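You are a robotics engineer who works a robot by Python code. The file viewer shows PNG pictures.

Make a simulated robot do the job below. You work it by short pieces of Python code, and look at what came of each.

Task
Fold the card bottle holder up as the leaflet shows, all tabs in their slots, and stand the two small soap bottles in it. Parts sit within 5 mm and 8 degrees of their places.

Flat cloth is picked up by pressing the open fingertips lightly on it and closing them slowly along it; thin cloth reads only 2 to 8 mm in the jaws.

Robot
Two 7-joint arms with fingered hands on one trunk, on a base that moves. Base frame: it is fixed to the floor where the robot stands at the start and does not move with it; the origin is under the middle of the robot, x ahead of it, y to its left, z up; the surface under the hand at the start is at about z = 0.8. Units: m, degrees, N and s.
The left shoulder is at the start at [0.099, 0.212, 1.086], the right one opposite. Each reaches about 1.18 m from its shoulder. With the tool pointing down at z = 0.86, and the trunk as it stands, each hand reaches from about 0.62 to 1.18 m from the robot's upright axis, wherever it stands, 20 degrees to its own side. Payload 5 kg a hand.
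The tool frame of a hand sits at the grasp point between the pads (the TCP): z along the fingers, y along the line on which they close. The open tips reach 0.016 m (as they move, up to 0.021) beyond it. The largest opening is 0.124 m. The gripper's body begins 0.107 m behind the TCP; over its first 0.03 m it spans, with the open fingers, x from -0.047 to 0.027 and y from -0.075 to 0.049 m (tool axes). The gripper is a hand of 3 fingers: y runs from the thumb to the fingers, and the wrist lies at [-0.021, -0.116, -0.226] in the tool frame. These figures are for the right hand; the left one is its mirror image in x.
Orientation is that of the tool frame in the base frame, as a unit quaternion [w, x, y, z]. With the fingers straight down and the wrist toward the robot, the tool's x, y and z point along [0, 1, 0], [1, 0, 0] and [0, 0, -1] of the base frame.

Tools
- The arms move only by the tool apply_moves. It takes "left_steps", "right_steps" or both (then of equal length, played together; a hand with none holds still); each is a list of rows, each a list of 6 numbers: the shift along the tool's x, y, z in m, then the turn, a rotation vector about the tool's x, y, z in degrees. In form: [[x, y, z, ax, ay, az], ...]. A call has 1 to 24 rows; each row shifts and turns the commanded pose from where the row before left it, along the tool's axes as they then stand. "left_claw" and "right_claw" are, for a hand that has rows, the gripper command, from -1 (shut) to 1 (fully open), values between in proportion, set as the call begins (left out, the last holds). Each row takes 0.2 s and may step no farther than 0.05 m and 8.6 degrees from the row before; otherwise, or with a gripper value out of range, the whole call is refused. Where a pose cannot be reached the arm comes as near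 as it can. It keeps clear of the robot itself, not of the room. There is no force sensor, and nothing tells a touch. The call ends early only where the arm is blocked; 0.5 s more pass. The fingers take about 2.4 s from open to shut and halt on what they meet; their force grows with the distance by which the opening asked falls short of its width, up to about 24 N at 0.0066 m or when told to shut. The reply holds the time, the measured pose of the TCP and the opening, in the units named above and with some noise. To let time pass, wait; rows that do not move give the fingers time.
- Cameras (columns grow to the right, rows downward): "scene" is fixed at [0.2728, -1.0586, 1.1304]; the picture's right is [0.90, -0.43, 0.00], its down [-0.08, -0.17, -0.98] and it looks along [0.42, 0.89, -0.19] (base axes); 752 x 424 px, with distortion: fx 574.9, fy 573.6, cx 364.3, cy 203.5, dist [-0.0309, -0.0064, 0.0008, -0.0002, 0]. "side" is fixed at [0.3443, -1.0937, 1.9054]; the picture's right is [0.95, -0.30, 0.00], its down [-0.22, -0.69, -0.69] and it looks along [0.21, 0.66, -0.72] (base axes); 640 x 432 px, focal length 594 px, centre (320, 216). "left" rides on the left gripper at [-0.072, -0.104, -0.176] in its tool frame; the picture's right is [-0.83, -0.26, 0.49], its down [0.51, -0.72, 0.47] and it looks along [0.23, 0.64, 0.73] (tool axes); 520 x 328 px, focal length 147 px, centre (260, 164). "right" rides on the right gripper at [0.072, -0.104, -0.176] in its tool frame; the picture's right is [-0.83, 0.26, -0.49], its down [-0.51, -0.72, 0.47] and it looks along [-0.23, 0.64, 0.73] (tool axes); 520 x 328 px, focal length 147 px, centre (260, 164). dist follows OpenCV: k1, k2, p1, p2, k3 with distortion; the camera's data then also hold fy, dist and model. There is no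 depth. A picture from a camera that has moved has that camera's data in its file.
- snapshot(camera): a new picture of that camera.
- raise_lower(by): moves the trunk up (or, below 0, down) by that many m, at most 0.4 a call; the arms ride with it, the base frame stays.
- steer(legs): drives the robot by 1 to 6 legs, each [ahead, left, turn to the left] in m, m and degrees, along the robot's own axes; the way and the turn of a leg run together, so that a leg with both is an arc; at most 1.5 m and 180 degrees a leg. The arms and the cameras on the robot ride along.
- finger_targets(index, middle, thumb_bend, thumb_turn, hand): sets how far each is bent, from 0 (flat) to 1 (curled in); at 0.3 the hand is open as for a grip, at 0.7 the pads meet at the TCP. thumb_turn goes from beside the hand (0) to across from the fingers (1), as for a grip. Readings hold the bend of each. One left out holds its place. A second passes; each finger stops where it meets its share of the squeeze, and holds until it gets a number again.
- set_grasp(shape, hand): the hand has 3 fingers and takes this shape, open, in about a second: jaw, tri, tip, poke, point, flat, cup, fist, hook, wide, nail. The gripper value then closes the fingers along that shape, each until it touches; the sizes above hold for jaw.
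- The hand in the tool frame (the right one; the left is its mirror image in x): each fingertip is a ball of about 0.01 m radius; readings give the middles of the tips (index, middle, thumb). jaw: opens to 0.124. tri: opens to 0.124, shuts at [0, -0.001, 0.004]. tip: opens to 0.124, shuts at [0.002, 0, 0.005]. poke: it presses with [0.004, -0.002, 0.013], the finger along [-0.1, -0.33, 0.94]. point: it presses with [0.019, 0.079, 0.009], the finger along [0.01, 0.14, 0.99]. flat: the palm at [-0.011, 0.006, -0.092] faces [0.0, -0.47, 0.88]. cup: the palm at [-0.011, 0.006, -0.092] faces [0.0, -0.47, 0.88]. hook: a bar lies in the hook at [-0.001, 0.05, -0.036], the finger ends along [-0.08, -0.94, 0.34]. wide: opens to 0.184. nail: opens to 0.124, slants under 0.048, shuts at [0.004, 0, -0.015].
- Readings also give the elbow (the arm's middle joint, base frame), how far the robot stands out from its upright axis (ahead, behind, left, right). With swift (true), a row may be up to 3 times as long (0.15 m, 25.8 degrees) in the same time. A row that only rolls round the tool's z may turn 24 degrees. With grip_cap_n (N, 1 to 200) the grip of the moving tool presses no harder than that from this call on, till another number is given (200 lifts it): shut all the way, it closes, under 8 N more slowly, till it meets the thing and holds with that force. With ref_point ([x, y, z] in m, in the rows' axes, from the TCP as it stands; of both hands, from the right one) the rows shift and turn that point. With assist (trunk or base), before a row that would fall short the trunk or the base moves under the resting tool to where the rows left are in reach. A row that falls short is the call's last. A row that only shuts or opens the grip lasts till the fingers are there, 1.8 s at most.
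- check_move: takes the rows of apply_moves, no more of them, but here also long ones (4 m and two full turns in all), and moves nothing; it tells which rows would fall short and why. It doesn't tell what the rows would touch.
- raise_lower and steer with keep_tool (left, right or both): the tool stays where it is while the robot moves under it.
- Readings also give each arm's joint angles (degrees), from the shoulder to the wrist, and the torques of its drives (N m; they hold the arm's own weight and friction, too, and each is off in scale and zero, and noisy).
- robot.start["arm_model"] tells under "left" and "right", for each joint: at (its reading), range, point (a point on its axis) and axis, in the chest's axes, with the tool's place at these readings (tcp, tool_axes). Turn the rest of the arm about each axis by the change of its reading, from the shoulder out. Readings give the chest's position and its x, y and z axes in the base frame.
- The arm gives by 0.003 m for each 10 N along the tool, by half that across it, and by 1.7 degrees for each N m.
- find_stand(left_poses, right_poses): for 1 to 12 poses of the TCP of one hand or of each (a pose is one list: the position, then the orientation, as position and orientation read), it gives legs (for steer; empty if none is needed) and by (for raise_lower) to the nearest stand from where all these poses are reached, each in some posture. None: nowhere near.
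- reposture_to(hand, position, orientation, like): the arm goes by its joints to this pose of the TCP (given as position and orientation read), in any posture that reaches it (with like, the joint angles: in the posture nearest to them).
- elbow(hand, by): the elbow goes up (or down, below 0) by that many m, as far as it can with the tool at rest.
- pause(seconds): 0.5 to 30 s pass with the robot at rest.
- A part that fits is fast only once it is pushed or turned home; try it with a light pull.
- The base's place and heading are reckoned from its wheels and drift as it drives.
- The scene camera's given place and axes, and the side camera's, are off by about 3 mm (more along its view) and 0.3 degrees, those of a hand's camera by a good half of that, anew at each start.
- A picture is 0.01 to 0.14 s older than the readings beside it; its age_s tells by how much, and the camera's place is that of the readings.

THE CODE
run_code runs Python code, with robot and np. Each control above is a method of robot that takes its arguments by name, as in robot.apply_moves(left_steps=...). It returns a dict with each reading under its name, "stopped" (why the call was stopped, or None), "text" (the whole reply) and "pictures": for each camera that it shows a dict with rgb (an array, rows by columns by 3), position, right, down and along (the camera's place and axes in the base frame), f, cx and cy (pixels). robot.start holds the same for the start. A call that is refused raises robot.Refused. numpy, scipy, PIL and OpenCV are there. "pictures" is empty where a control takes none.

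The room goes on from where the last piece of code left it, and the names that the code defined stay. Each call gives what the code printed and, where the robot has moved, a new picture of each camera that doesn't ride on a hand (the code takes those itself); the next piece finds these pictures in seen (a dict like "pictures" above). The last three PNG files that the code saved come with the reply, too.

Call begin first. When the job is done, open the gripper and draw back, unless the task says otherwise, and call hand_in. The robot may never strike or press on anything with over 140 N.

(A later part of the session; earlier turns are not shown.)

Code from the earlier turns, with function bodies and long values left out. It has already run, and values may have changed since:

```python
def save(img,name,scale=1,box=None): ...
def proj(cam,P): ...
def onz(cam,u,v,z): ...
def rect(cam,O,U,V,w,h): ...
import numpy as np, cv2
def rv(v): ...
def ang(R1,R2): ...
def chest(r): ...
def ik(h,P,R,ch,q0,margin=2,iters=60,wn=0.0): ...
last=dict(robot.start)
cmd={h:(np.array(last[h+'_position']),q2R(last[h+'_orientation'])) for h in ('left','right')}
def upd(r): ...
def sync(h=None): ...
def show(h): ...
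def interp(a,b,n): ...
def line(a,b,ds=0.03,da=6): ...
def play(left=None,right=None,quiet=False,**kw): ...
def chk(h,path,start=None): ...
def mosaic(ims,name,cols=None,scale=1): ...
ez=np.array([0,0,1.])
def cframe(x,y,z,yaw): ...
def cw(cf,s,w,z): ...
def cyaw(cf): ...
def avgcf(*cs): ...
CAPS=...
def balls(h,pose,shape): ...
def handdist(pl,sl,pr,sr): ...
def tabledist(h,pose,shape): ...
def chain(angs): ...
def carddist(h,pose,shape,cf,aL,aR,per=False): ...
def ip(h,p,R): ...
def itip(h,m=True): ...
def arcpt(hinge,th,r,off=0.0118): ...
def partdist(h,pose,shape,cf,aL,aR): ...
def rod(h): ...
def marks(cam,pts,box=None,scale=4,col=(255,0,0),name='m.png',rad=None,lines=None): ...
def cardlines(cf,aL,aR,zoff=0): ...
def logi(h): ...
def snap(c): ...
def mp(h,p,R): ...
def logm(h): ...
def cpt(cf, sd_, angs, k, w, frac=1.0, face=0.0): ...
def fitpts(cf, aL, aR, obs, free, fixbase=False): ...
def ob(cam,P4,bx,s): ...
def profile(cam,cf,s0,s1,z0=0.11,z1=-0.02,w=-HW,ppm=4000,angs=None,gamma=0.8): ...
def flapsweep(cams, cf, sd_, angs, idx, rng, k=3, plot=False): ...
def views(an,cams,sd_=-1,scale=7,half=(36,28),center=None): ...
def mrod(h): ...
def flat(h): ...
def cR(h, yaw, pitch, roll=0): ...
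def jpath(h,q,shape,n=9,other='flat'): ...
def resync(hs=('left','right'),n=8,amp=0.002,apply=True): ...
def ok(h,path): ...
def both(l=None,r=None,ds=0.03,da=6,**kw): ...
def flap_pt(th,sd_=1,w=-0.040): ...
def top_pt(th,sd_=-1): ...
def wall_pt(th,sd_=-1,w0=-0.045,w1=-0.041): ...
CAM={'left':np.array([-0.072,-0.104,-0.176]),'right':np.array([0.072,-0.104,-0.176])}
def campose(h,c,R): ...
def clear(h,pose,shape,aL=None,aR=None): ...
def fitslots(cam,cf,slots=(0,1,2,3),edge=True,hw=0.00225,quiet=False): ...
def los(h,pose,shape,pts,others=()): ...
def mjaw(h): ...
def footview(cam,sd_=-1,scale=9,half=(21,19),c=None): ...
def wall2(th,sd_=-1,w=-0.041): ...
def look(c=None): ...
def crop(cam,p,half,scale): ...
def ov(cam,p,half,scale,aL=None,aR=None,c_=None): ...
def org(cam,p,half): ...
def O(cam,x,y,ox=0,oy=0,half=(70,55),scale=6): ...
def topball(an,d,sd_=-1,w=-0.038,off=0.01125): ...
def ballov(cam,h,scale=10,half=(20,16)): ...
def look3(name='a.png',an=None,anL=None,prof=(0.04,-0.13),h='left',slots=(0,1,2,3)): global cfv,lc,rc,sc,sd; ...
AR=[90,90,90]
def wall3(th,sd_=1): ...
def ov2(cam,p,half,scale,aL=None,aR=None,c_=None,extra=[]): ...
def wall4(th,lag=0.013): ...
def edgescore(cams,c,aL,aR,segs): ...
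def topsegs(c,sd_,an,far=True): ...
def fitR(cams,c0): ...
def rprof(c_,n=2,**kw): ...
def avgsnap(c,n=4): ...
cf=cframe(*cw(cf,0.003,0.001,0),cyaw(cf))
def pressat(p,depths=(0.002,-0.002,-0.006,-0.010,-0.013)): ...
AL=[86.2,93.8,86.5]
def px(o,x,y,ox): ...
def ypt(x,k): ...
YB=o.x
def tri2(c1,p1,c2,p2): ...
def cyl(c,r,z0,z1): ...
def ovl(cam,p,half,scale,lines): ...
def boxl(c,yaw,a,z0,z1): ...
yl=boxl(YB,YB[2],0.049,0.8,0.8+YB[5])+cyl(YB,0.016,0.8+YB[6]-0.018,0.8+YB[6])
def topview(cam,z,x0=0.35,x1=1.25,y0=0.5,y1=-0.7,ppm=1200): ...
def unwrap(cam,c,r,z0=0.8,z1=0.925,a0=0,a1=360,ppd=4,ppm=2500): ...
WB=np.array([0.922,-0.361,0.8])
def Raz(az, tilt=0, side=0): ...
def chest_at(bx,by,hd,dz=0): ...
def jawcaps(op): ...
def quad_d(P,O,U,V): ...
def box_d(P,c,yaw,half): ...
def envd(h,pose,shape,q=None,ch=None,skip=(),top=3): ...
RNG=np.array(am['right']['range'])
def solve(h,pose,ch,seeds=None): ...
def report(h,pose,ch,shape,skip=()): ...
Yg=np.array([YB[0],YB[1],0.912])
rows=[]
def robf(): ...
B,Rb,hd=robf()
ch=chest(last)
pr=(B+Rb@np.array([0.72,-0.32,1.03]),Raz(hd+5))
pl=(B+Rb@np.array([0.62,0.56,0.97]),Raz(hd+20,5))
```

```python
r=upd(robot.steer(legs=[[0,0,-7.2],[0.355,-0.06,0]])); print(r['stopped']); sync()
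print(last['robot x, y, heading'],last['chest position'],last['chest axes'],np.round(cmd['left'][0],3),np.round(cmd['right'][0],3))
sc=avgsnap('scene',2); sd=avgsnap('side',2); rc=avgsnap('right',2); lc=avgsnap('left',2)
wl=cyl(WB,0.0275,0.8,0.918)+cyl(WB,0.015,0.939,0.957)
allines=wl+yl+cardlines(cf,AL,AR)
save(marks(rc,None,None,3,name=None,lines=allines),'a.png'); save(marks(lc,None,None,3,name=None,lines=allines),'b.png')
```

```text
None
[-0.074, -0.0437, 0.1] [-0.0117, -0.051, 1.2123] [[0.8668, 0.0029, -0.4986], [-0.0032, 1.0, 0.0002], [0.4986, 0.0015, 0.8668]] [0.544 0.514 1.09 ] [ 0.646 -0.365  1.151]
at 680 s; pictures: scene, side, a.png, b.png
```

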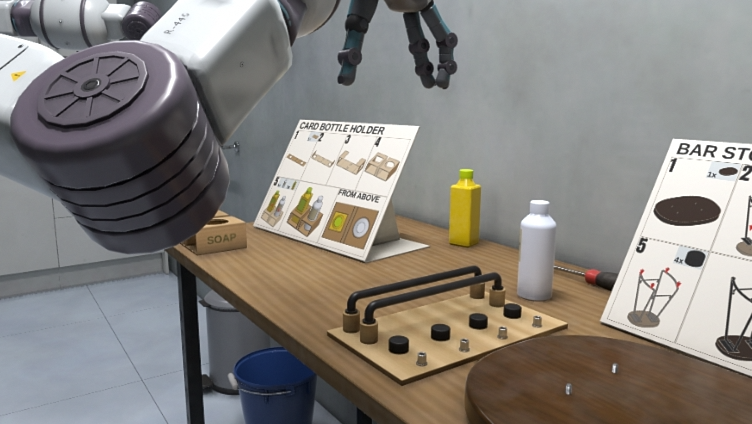

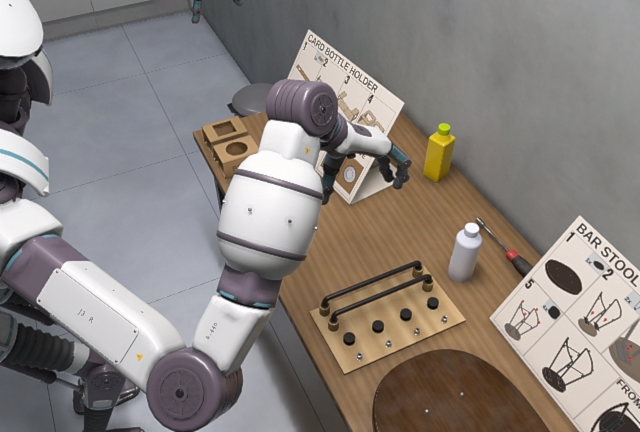

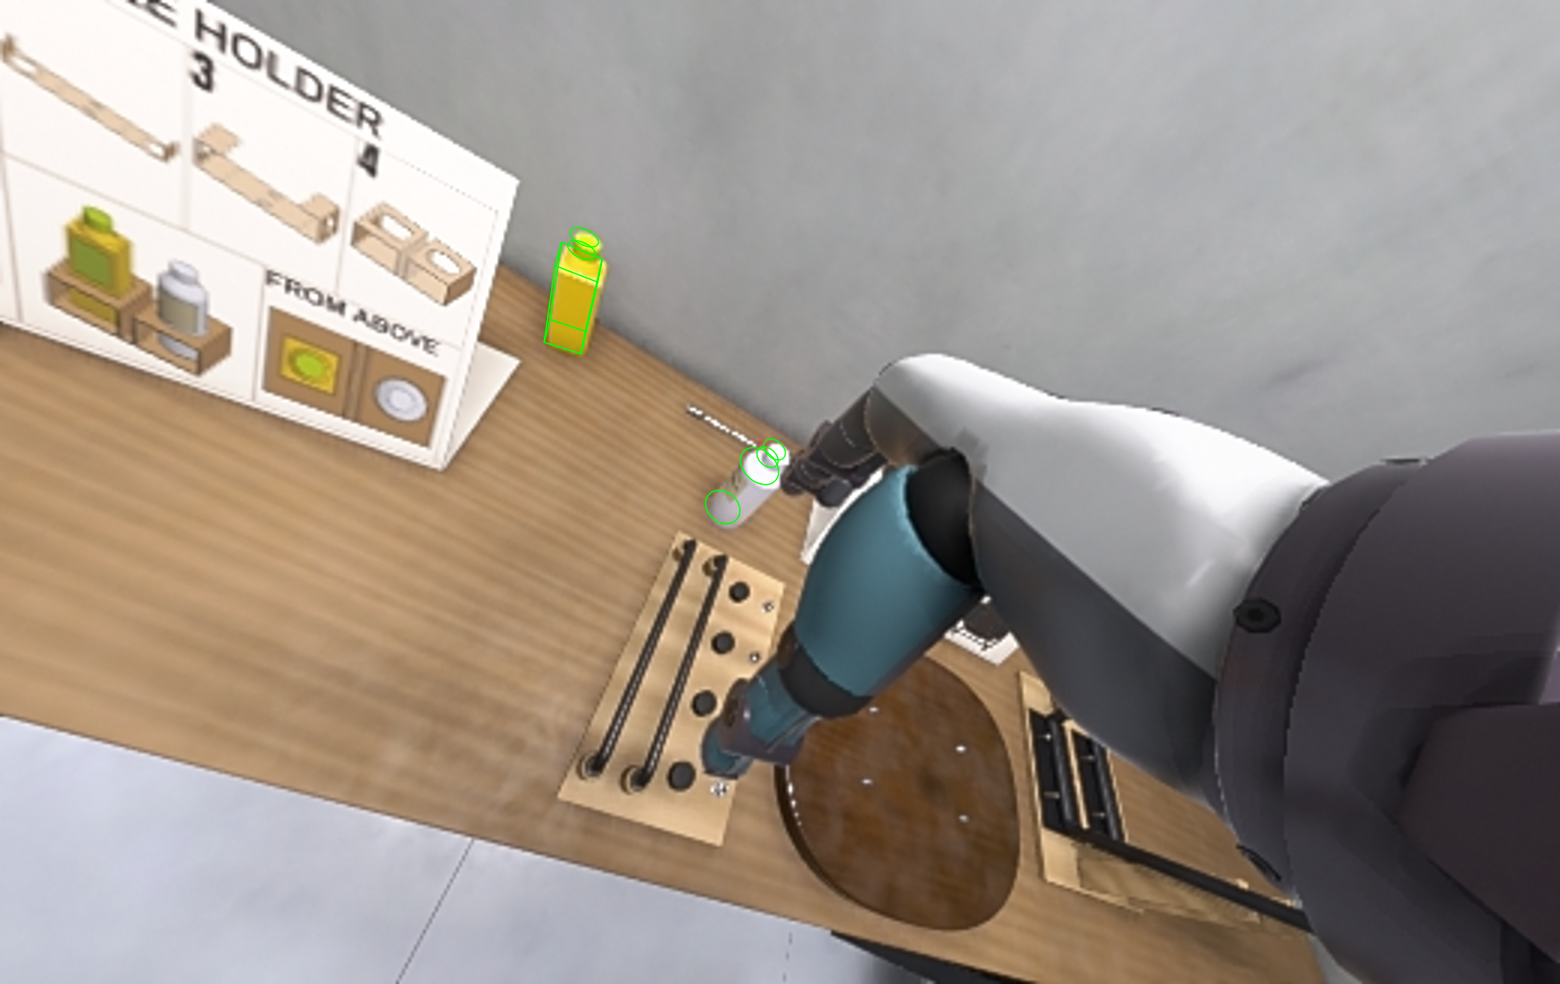

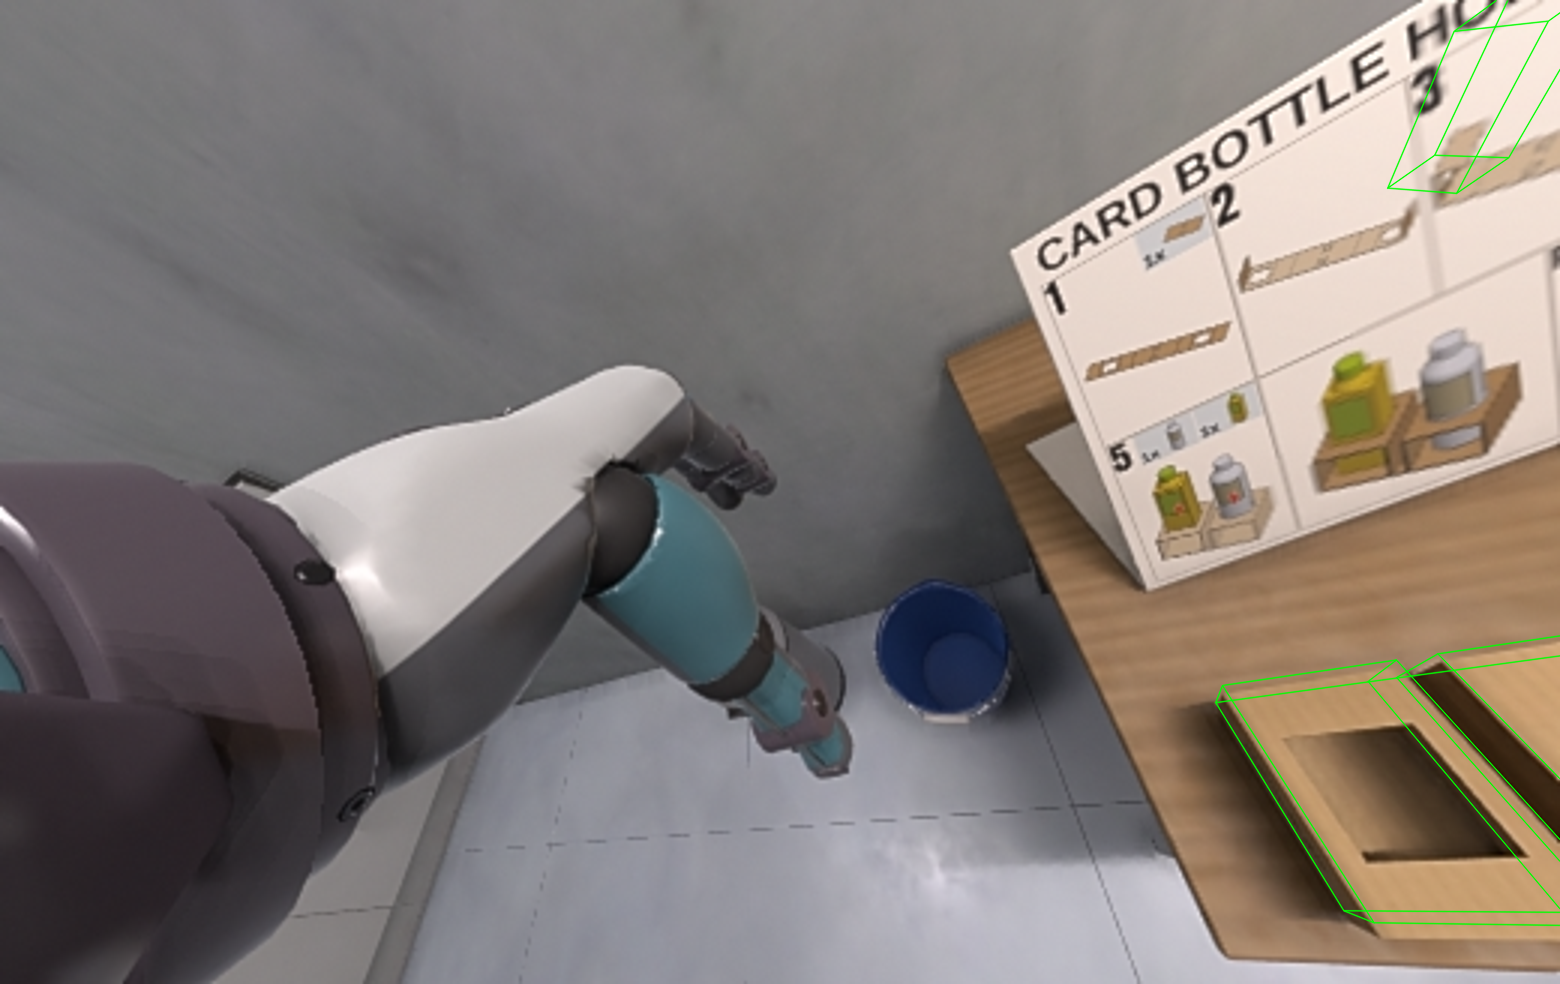

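```python
def arm_env(h,shape,skip=(),top=3):
    return envd(h,cmd[h],shape,last[h+'_joint angles'],chest(last),skip,top)
def pathenv(h,path,shape,skip=()):
    q=np.array(last[h+'_joint angles']); ch=chest(last); out=[]
    for p in path:
        q,e=ik(h,p[0],p[1],ch,q); out.append((envd(h,p,shape,q,ch,skip,1)[0],int(np.minimum(q-RNG[:,0],RNG[:,1]-q).min()),round(e,3)))
    return out
al=-32; Rw=Raz(al)
hov=(WB+0.205*ez,Rw)
pa=line(cmd['right'],hov); print(pathenv('right',pa[::2]+interp(hov,(WB+0.106*ez,Rw),3),'jaw90',('white',)))
ok('right',pa); play(right=pa,right_claw=0.5,quiet=True); upd(robot.pause(seconds=0.8)); resync(('right',),n=6); play(right=[hov],quiet=True)
print(last['right_grip_width'],last['right_fingertips'],last['right_joint angles'],arm_env('right','jaw90'))
def tips(h):
    P,R=cmd[h]; return np.array([P+R@np.array(t) for t in last[h+'_fingertips']])
def ovt(cam,p,half,scale,lines,h='right'):
    c=proj(cam,p)[0].astype(int)
    return marks(cam,tips(h),(c[0]-half[0],c[1]-half[1],c[0]+half[0],c[1]+half[1]),scale,name=None,lines=lines,rad=0.01)
sc=avgsnap('scene',2); sd=avgsnap('side',2); rc=avgsnap('right',2)
P0=WB+0.15*ez
mosaic([ovt(c,P0,(55,70),5.5,wl) for c in (sc,sd,rc)],'a.png',cols=3)
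```

```text
[((256, 'tray', 'm2'), 13, 0.0), ((230, 'tray', 'm2'), 15, 0.0), ((203, 'tray', 'm2'), 16, 0.0), ((177, 'tray', 'm2'), 18, 0.0), ((135, 'leaf2', 'm2'), 21, 0.0), ((93, 'leaf2', 'm2'), 24, 0.0), ((85, 'leaf2', 'm1'), 26, 0.0), ((62, 'tray', 'th2'), 29, 0.0), ((30, 'tray', 'th2'), 31, 0.0)]
right mean [-1.17  1.2   1.78 -0.09  0.04 -0.01] sd [0.39 0.59 0.47 0.06 0.05 0.16]
0.0916 [[0.009, 0.0566, 0.0043], [-0.0156, 0.0557, 0.0058], [-0.0001, -0.0569, 0.0024]] [100.2, 28.2, -45.2, 66.2, 27.5, -90.0, 50.2] [(35, 'white', 'm2'), (93, 'leaf2', 'm2'), (127, 'tray', 'th2')]
at 689 s; pictures: scene, side, a.png
```

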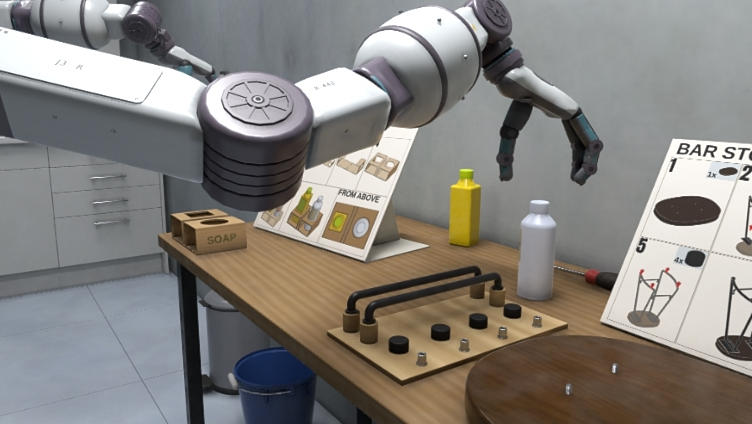

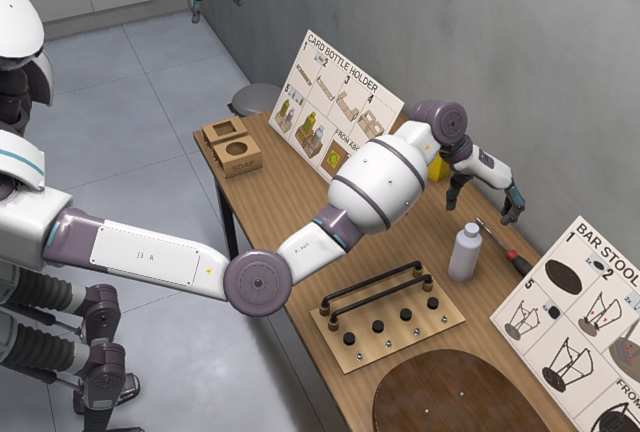

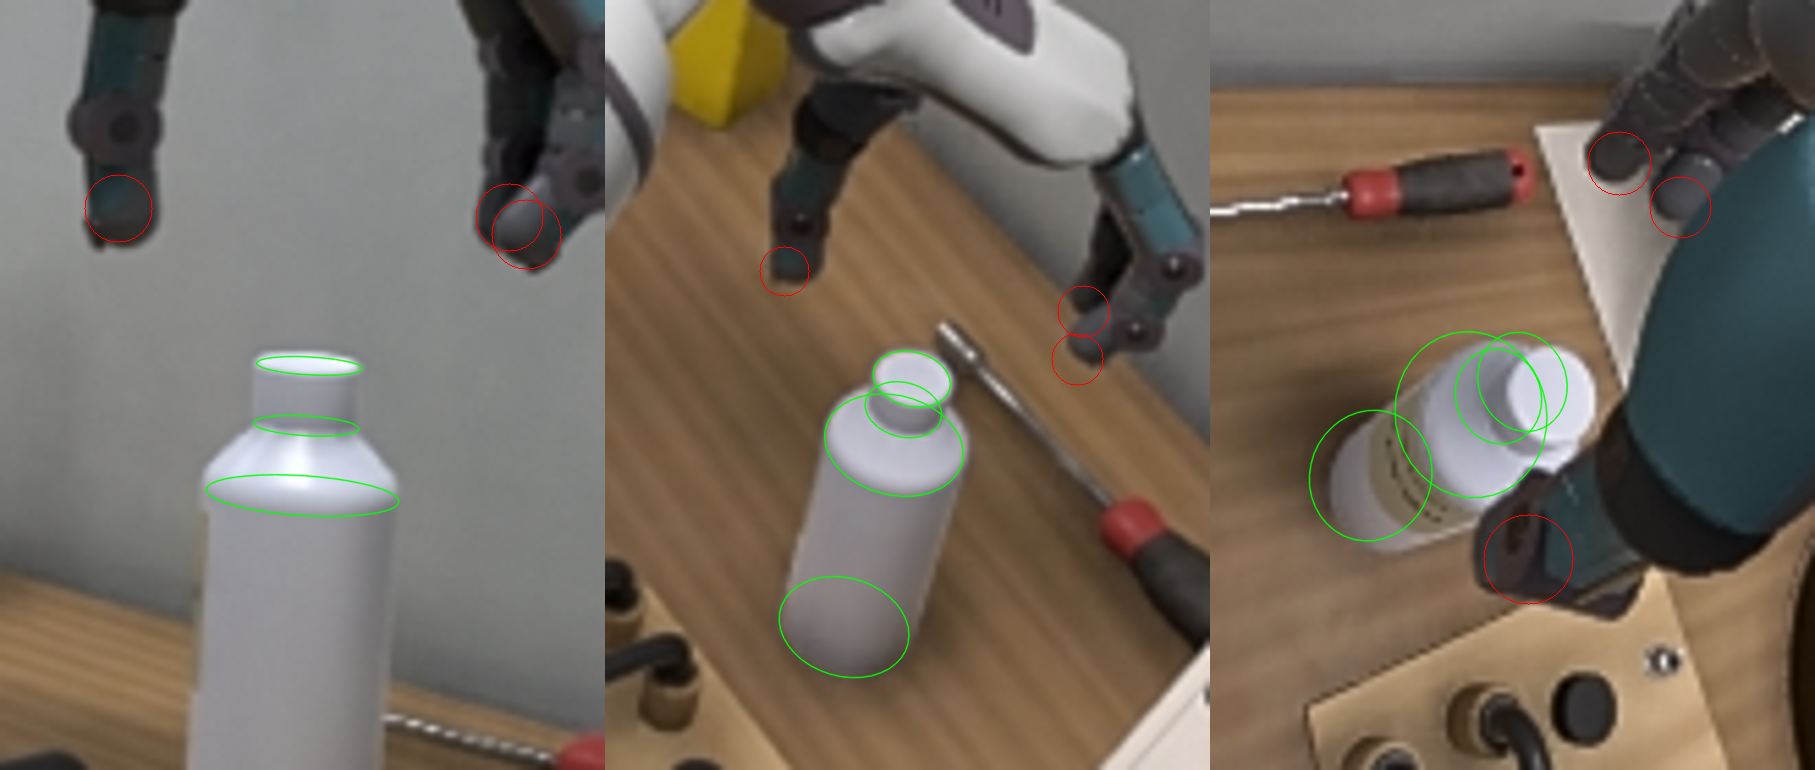

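```python
o=org(rc,P0,(55,70))
pc=onz(rc,*(o+np.array([1551-1210,395])/5.5),0.957); print('cap',np.round(pc,4),np.round((pc-WB)*1000,1))
def topz(cam,c,z,half=0.05,ppm=5000,circ=()):
    im=rect(cam,np.array([c[0]+half,c[1]+half,z]),np.array([0,-2*half,0]),np.array([-2*half,0,0]),int(2*half*ppm)+1,int(2*half*ppm)+1).copy()
    m=int(half*ppm)
    for r in circ: cv2.circle(im,(m,m),int(r*ppm),(0,255,0),1)
    cv2.drawMarker(im,(m,m),(255,0,0),cv2.MARKER_CROSS,12)
    return im
mosaic([topz(rc,pc,0.957,circ=(0.015,)),topz(rc,pc,0.918,circ=(0.0275,)),topz(rc,pc,0.8,circ=(0.0275,))],'a.png',cols=3)
save(unwrap(rc,np.r_[pc[:2],0.8],0.0275),'b.png')
```

```text
cap [ 0.9165 -0.3695  0.957 ] [ -5.5  -8.5 157. ]
at 689 s; pictures: a.png, b.png
```

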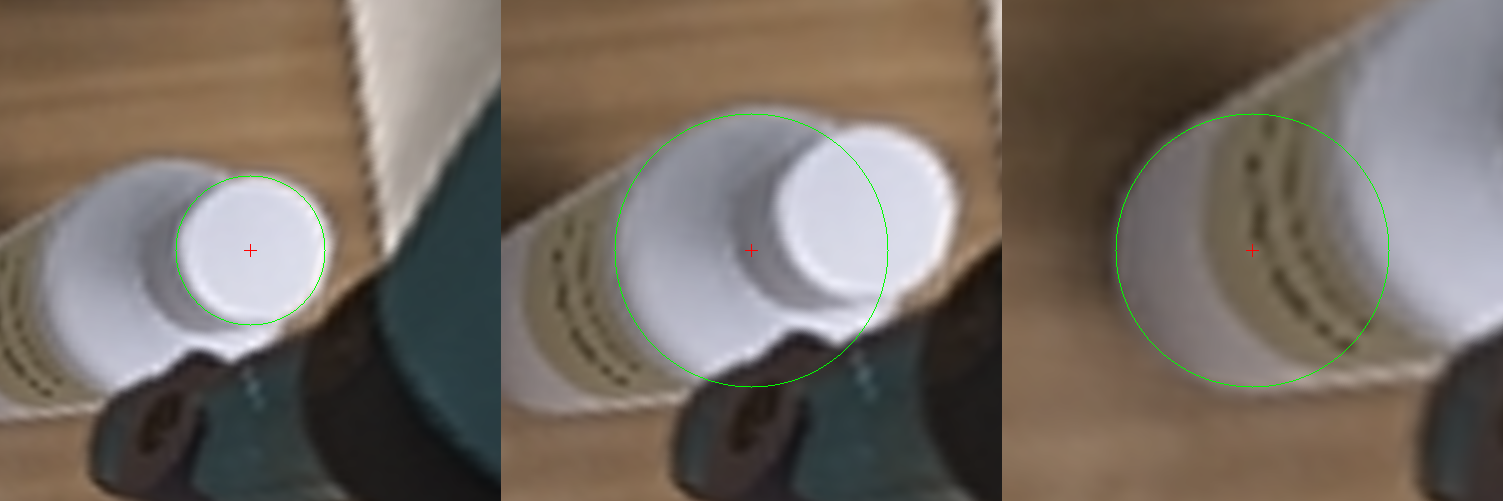

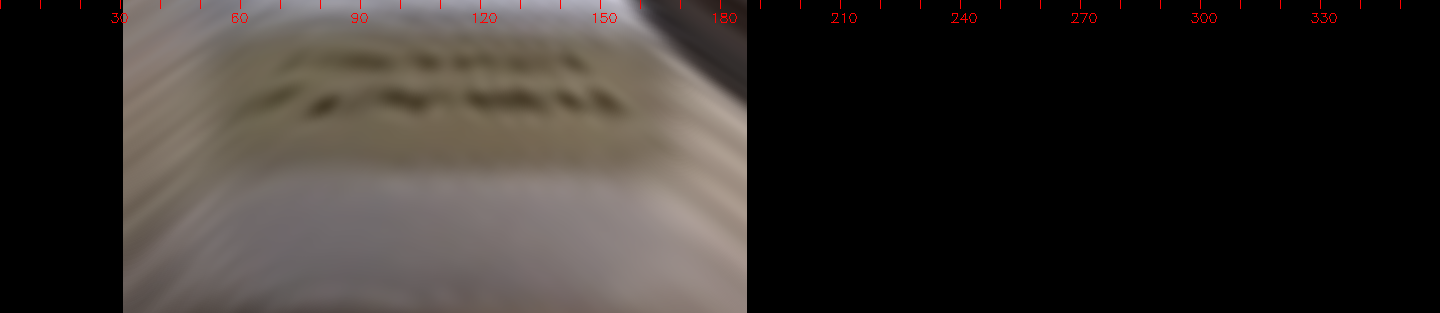

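```python
WBo=np.array([0.9165,-0.370,0.8]); off=np.array([-0.002,0.001,0])
Pg=WBo+0.106*ez-Rw@off
play(right=[(Pg+0.099*ez,Rw)],quiet=True)
play(right=interp(cmd['right'],(Pg,Rw),7),quiet=True)
sc=avgsnap('scene',2); sd=avgsnap('side',2); rc=avgsnap('right',2)
wlo=cyl(WBo,0.0275,0.8,0.918)+cyl(WBo,0.015,0.939,0.957)
P0=WB+0.11*ez
mosaic([crop(sc,P0,(55,70),5.5),crop(sd,P0,(55,70),5.5),ovt(rc,P0,(55,70),5.5,wlo)],'a.png',cols=3)
print(arm_env('right','jaw90',('white',)),last['right_joint torques'])
```

```text
[(28, 'tray', 'th2'), (65, 'leaf2', 'm1'), (90, 'table', 'm2')] [47.97, 8.43, 13.02, 7.91, -0.74, 0.65, 0.11]
at 691 s; pictures: scene, side, a.png
```

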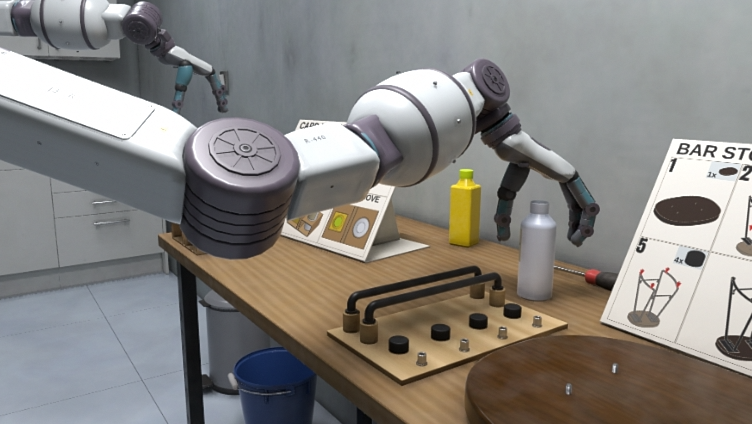

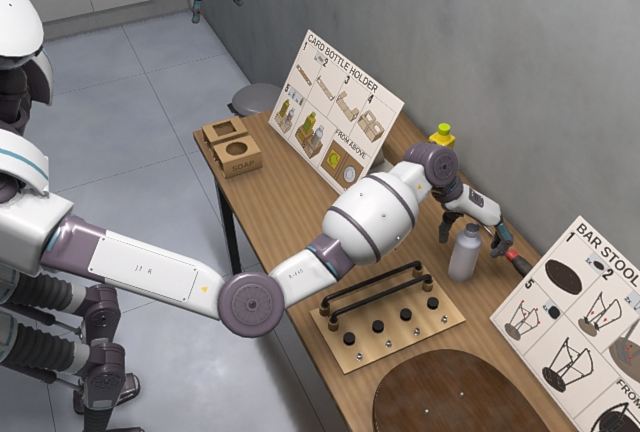

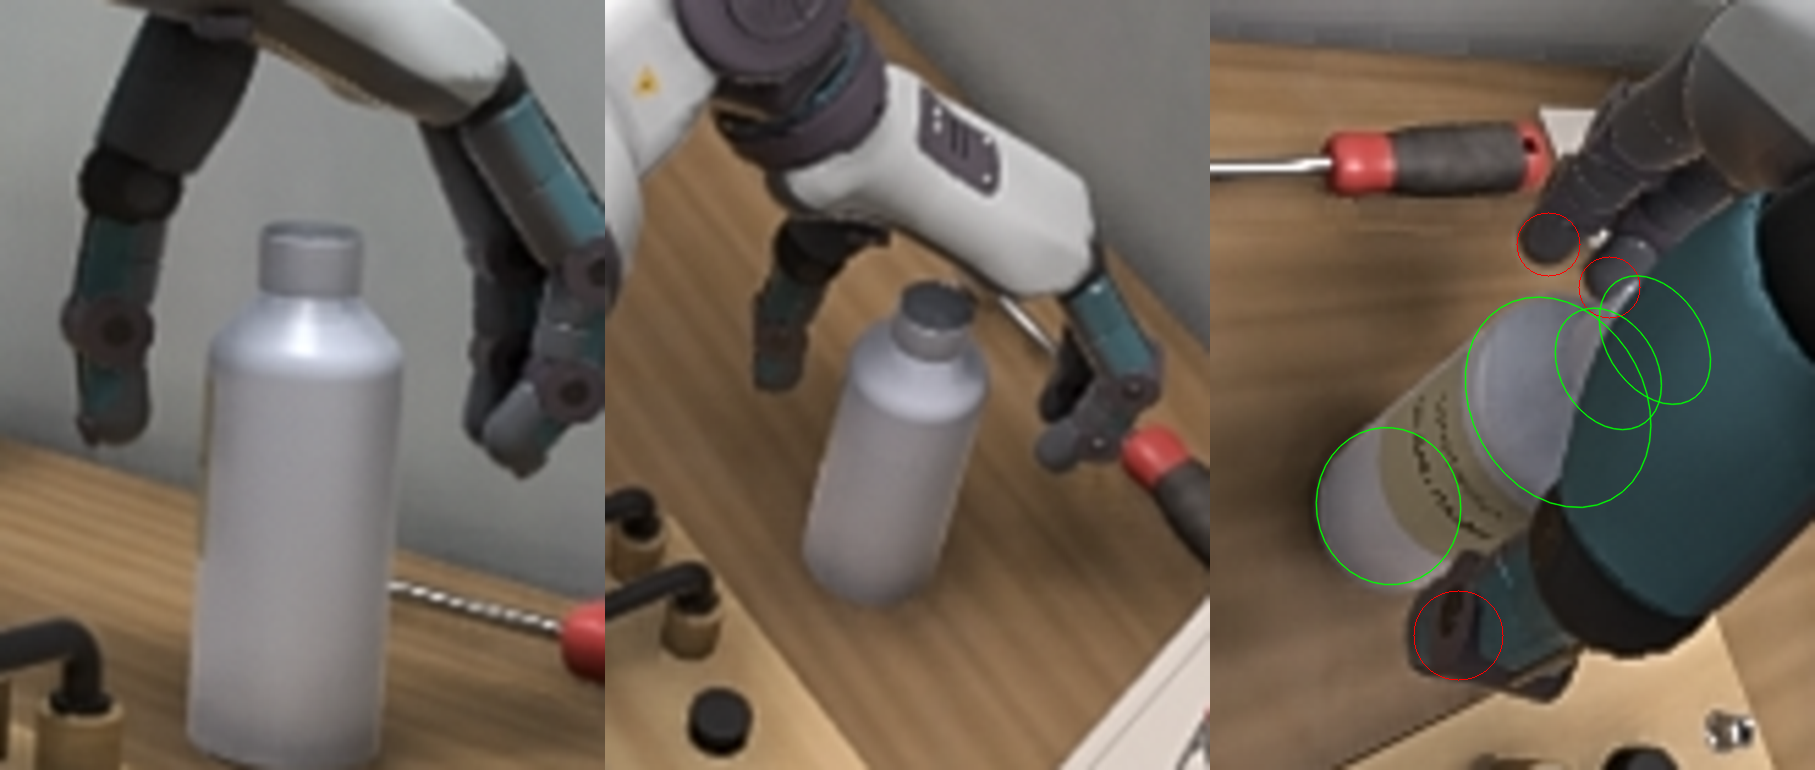

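```python
play(right=[cmd['right']]*2,right_claw=0.1,grip_cap_n=14,quiet=True)
play(right=[cmd['right']]*6,right_claw=-1,grip_cap_n=14,quiet=True)
print(last['right_grip_width'],last['right_fingertips'],last['right_bend'],last['right_joint torques'])
o1=[crop(c,P0,(55,70),4) for c in (snap('scene'),snap('side'),snap('right'))]
play(right=[(Pg+d*ez,Rw) for d in (0.003,0.007,0.012)],quiet=True)
print(last['right_grip_width'],last['right_fingertips'],last['right_bend'],last['right_joint torques']); show('right')
o2=[crop(c,P0,(55,70),4) for c in (snap('scene'),snap('side'),snap('right'))]
mosaic(o1+o2,'a.png',cols=3)
```

```text
0.0448 [[0.0093, 0.0267, 0.005], [-0.0163, 0.029, 0.0045], [-0.0009, -0.0402, 0.0042]] [0.59, 0.58, 0.56, 1.0] [49.05, 8.25, 13.76, 6.68, -1.01, 0.83, 0.11]
0.0444 [[0.0093, 0.0267, 0.005], [-0.0163, 0.029, 0.0045], [-0.0009, -0.0402, 0.0042]] [0.59, 0.58, 0.56, 1.0] [50.22, 7.99, 14.64, 7.99, -0.89, 1.14, 0.13]
right P [ 0.9168 -0.3676  0.9197] err mm [0.1 0.2 1.7] rot [-0.2  0.   0.2] w 0.0444 q [94.2, 29.6, -46.3, 67.3, 26.3, -84.6, 52.8]
at 696 s; pictures: scene, side, a.png
```

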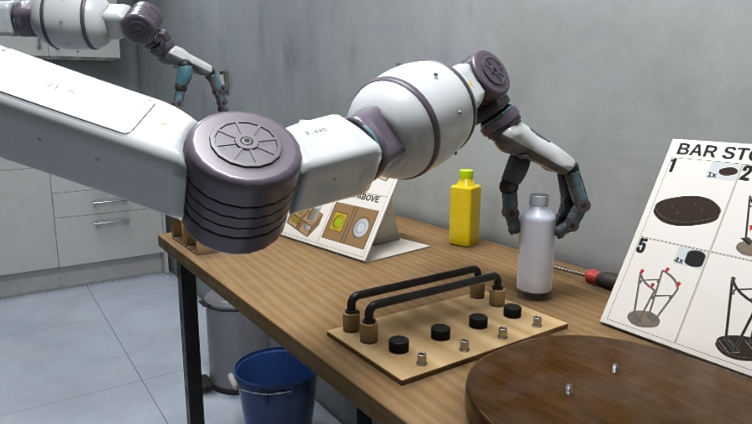

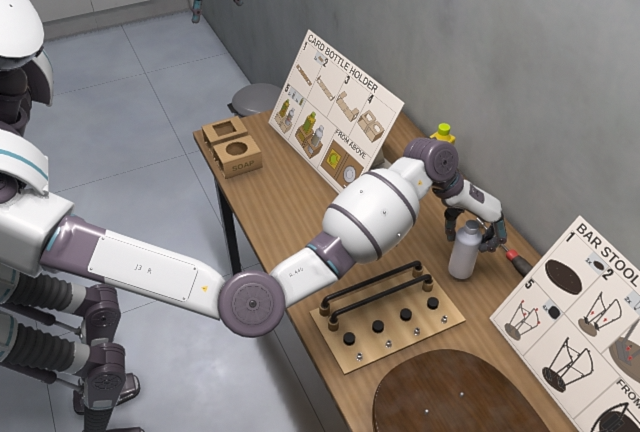

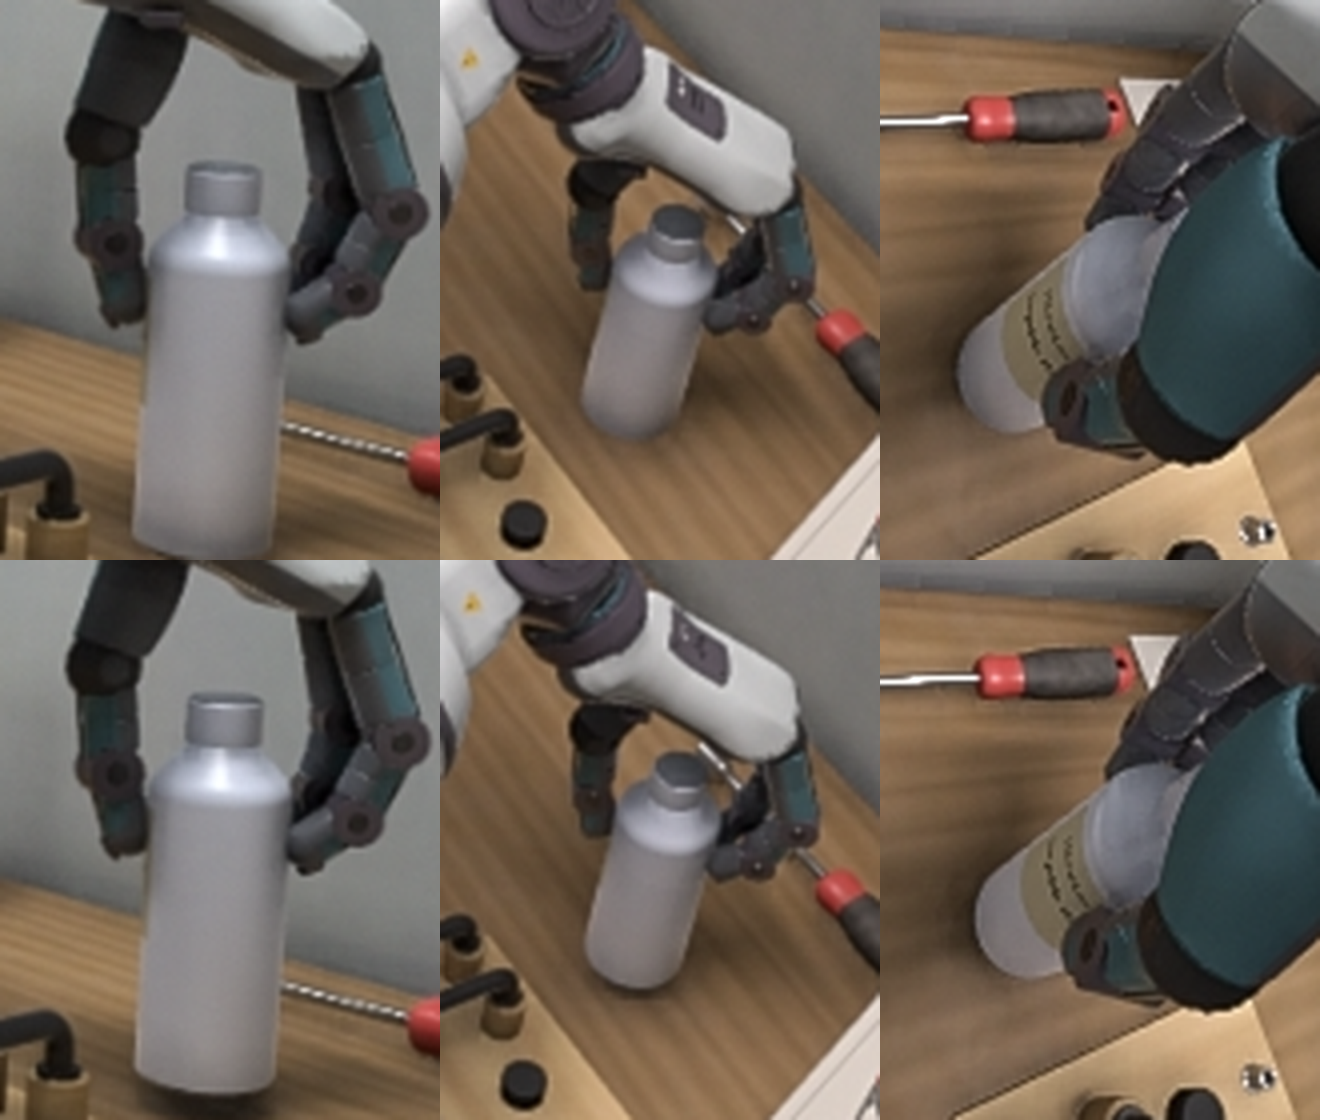

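```python
CAPS['jawW']=jawcaps(0.05)+[('bottle',(-0.002,-0.004,-0.03),(-0.002,-0.004,0.08),0.033)]
DO=np.array([-0.0055,-0.009,0])   # odometry minus world
bW=np.array([-0.002,-0.0045,0.106])  # bottle bottom centre in the tool frame
Rw2=Raz(al+79)
def bpose(p,R,b): return (np.array(p)-R@b,R)
w1=(Pg+0.115*ez,Rw); w2=bpose([0.66,-0.22,0.915],Raz(0),bW); w3=bpose([0.545,-0.02,0.90],Raz(30),bW); w4=bpose(cw(cf,-0.047,0,0.085)+DO,Rw2,bW)
pa=interp(cmd['right'],w1,5)+interp(w1,w2,10)+interp(w2,w3,8)
pb=interp(w3,w4,8)
for x in pathenv('right',(pa+pb)[::2]+[w4,bpose(cw(cf,-0.047,0,0.0)+DO,Rw2,bW)],'jawW',('white',)): print(x,end=' ')
ok('right',pa); play(right=pa,quiet=True); show('right'); print(last['right_fingertips'],arm_env('right','jawW',('white',)))
```

```text
((15, 'tray', 'bottle'), 28, 0.0) ((26, 'tray', 'bottle'), 26, 0.0) ((57, 'tray', 'bottle'), 23, 0.0) ((43, 'tray', 'bottle'), 20, 0.0) ((43, 'tray', 'bottle'), 18, 0.0) ((55, 'tray', 'bottle'), 16, 0.0) ((77, 'tray', 'bottle'), 15, 0.0) ((105, 'tray', 'bottle'), 14, 0.0) ((104, 'table', 'bottle'), 14, 0.0) ((101, 'table', 'bottle'), 14, 0.0) ((97, 'table', 'bottle'), 14, 0.0) ((93, 'table', 'bottle'), 15, 0.0) ((90, 'table', 'bottle'), 15, 0.0) ((53, 'holder', 'bottle'), 16, 0.0) ((27, 'holder', 'bottle'), 17, 0.0) ((23, 'holder', 'bottle'), 19, 0.0) ((23, 'holder', 'bottle'), 19, 0.0) ((-62, 'holder', 'bottle'), 25, 0.0) right P [ 0.5496 -0.0166  1.0045] err mm [ 1.7 -0.6 -1.5] rot [ 0.  -0.2 -0.4] w 0.0437 q [86.6, 27.3, -49.4, 125.9, 47.1, -99.7, 42.5]
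[[0.0093, 0.0267, 0.005], [-0.0163, 0.029, 0.0045], [-0.0011, -0.0398, 0.0043]] [(93, 'table', 'bottle'), (134, 'tray', 'upper'), (137, 'holder', 'bottle')]
at 701 s; pictures: scene, side
```

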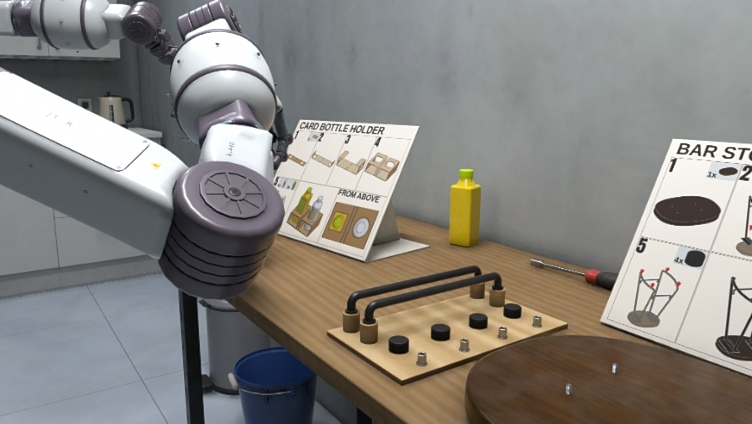

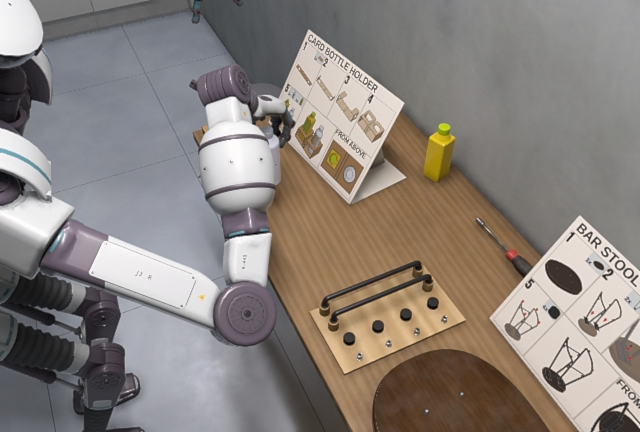

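```python
CAX={'left':np.array([[-0.83,-0.26,0.49],[0.51,-0.72,0.47],[0.23,0.64,0.73]]),'right':np.array([[-0.83,0.26,-0.49],[-0.51,-0.72,0.47],[-0.23,0.64,0.73]])}
def campix(h,pose,p):
    d=CAX[h]@(pose[1].T@(np.array(p)-pose[0])-CAM[h]); return np.array([260,164])+147*d[:2]/d[2] if d[2]>0.01 else np.array([-999,-999])
ch=chest(last); res=[]
tgt=[cw(cf,-0.047,0,0.055),cw(cf,-0.047,0,0.13),cw(cf,0.05,0,0.055),cw(cf,-0.047,-0.055,0.0)]
for cp in [(0.19,w,z) for w in (-0.06,-0.02,0.02) for z in (0.14,0.18)]:
  for az in (-60,-45,-30,-15,0):
    for tl in (10,25,40):
        p=campose('left',cw(cf,*cp),Raz(az,tl)); uv=np.array([campix('left',p,t) for t in tgt])
        if uv[:,0].min()<290 or uv[:,0].max()>500 or uv[:,1].min()<15 or uv[:,1].max()>315: continue
        b=solve('left',p,ch,seeds=[last['left_joint angles']])
        if b is None: continue
        e=envd('left',p,'jaw124',b[0],ch,('white',),1)[0]
        res.append((min(e[0],50)+min(b[1],20),cp,az,tl,int(b[1]),e,los('left',p,'jaw124',tgt),handdist(p,'jaw124',w4,'jawW')[0],np.round(uv[0])))
for r in sorted(res,key=lambda r:-r[0])[:14]: print(r)
```

```text
(49, (0.19, -0.06, 0.18), -45, 40, 35, (29, 'holder', 'th2'), 60.7, 87.2, array([380., 163.]))
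(44, (0.19, -0.06, 0.18), -45, 25, 33, (24, 'table', 'th2'), 57.5, 108.6, array([352., 125.]))
(43, (0.19, -0.02, 0.18), -60, 25, 34, (23, 'table', 'th2'), 57.7, 85.9, array([336., 134.]))
(42.69454794227602, (0.19, -0.02, 0.18), -60, 40, 9, (33, 'holder', 'th2'), 58.8, 62.5, array([362., 171.]))
(37, (0.19, -0.06, 0.18), -60, 25, 25, (17, 'holder', 'th2'), 49.6, 57.6, array([312., 143.]))
(35.685016906023236, (0.19, 0.02, 0.18), -60, 40, 14, (21, 'leaf', 'th2'), 62.8, 96.4, array([396., 160.]))
(35, (0.19, -0.06, 0.14), -45, 40, 37, (15, 'table', 'th2'), 59.1, 103.9, array([368., 139.]))
(33, (0.19, -0.06, 0.18), -30, 25, 32, (13, 'leaf', 'i2'), 62.7, 148.2, array([409., 106.]))
(32, (0.19, -0.06, 0.18), -45, 10, 34, (12, 'leaf', 'm2'), 54.9, 125.1, array([330.,  88.]))
(28, (0.19, -0.02, 0.18), -60, 10, 41, (8, 'table', 'th2'), 55.0, 101.0, array([315.,  97.]))
(27.942816528106107, (0.19, -0.02, 0.14), -60, 40, 12, (15, 'table', 'th2'), 58.3, 79.2, array([350., 148.]))
(21, (0.19, 0.02, 0.18), -60, 25, 42, (1, 'leaf', 'm2'), 62.1, 114.2, array([366., 123.]))
(18, (0.19, -0.06, 0.18), -60, 40, 32, (-2, 'holder', 'th2'), 53.0, 34.3, array([335., 179.]))
(17.55359264546641, (0.19, 0.02, 0.14), -60, 40, 15, (2, 'leaf', 'th2'), 62.5, 112.4, array([383., 135.]))
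at 701 s; pictures: none, as the robot has not moved
```

```python
plv=campose('left',cw(cf,0.21,-0.07,0.20),Raz(-40,36))
pa=line(cmd['left'],plv)
print(pathenv('left',pa[::2]+[plv],'jaw124',('white',)),handdist(plv,'jaw124',w4,'jawW'))
ok('left',pa); play(left=pa,quiet=True); show('left')
ok('right',pb); play(right=pb,quiet=True); resync(('right',),n=4,amp=0.002); play(right=[w4],quiet=True); show('right')
cfo=cframe(*(cf[0]+DO),cyaw(cf))
rc=avgsnap('right',3); lc=avgsnap('left',3)
def bottlelines(h,b,r=0.0275,hts=(0,0.055,0.118)):
    P,R=cmd[h]; t=np.linspace(0,2*np.pi,40)
    return [np.array([P+R@(b+np.array([r*np.cos(a),r*np.sin(a),-z])) for a in t]) for z in hts]
def holelines(c):
    t=np.linspace(0,2*np.pi,40)
    return [np.array([cw(c,-0.047+0.03*np.cos(a),0.03*np.sin(a),0.0545) for a in t]),np.array([cw(c,0.0505+0.0275*a,0.0275*b_,0.0545) for a,b_ in ((1,1),(1,-1),(-1,-1),(-1,1),(1,1))])]
L=bottlelines('right',bW)+holelines(cfo)+cardlines(cfo,AL,AR)
P0=cw(cfo,-0.02,0,0.08)
mosaic([ovl(c,P0,(75,70),6,L) for c in (rc,lc)]+[crop(c,P0,(75,70),6) for c in (rc,lc)],'a.png',cols=2)
```

```text
[((195, 'leaf', 'i2'), 23, 0.0), ((156, 'strut', 'i2'), 22, 0.0), ((122, 'strut', 'i2'), 22, 0.0), ((94, 'leaf', 'i2'), 23, 0.0), ((69, 'leaf', 'm2'), 26, 0.0), ((50, 'leaf', 'm2'), 30, 0.0), ((47, 'leaf', 'm2'), 33, 0.0)] (110.6, 'i1', 'i1')
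left P [0.5918 0.3556 0.9232] err mm [-1.5 -2.   1.5] rot [-0.  -0.1 -0.2] w 0.1208 q [4.7, 103.2, -5.8, 111.1, 43.7, 22.8, 39.4]
right mean [ 1.34 -1.84  0.9   0.19  0.02  0.12] sd [1.   0.77 0.46 0.08 0.11 0.04]
right P [0.5034 0.1739 0.9928] err mm [-0.6  0.2 -1.2] rot [0.3 0.  0.2] w 0.0434 q [93.1, 10.4, -62.1, 116.2, 47.0, -93.0, 39.9]
at 709 s; pictures: scene, side, a.png
```

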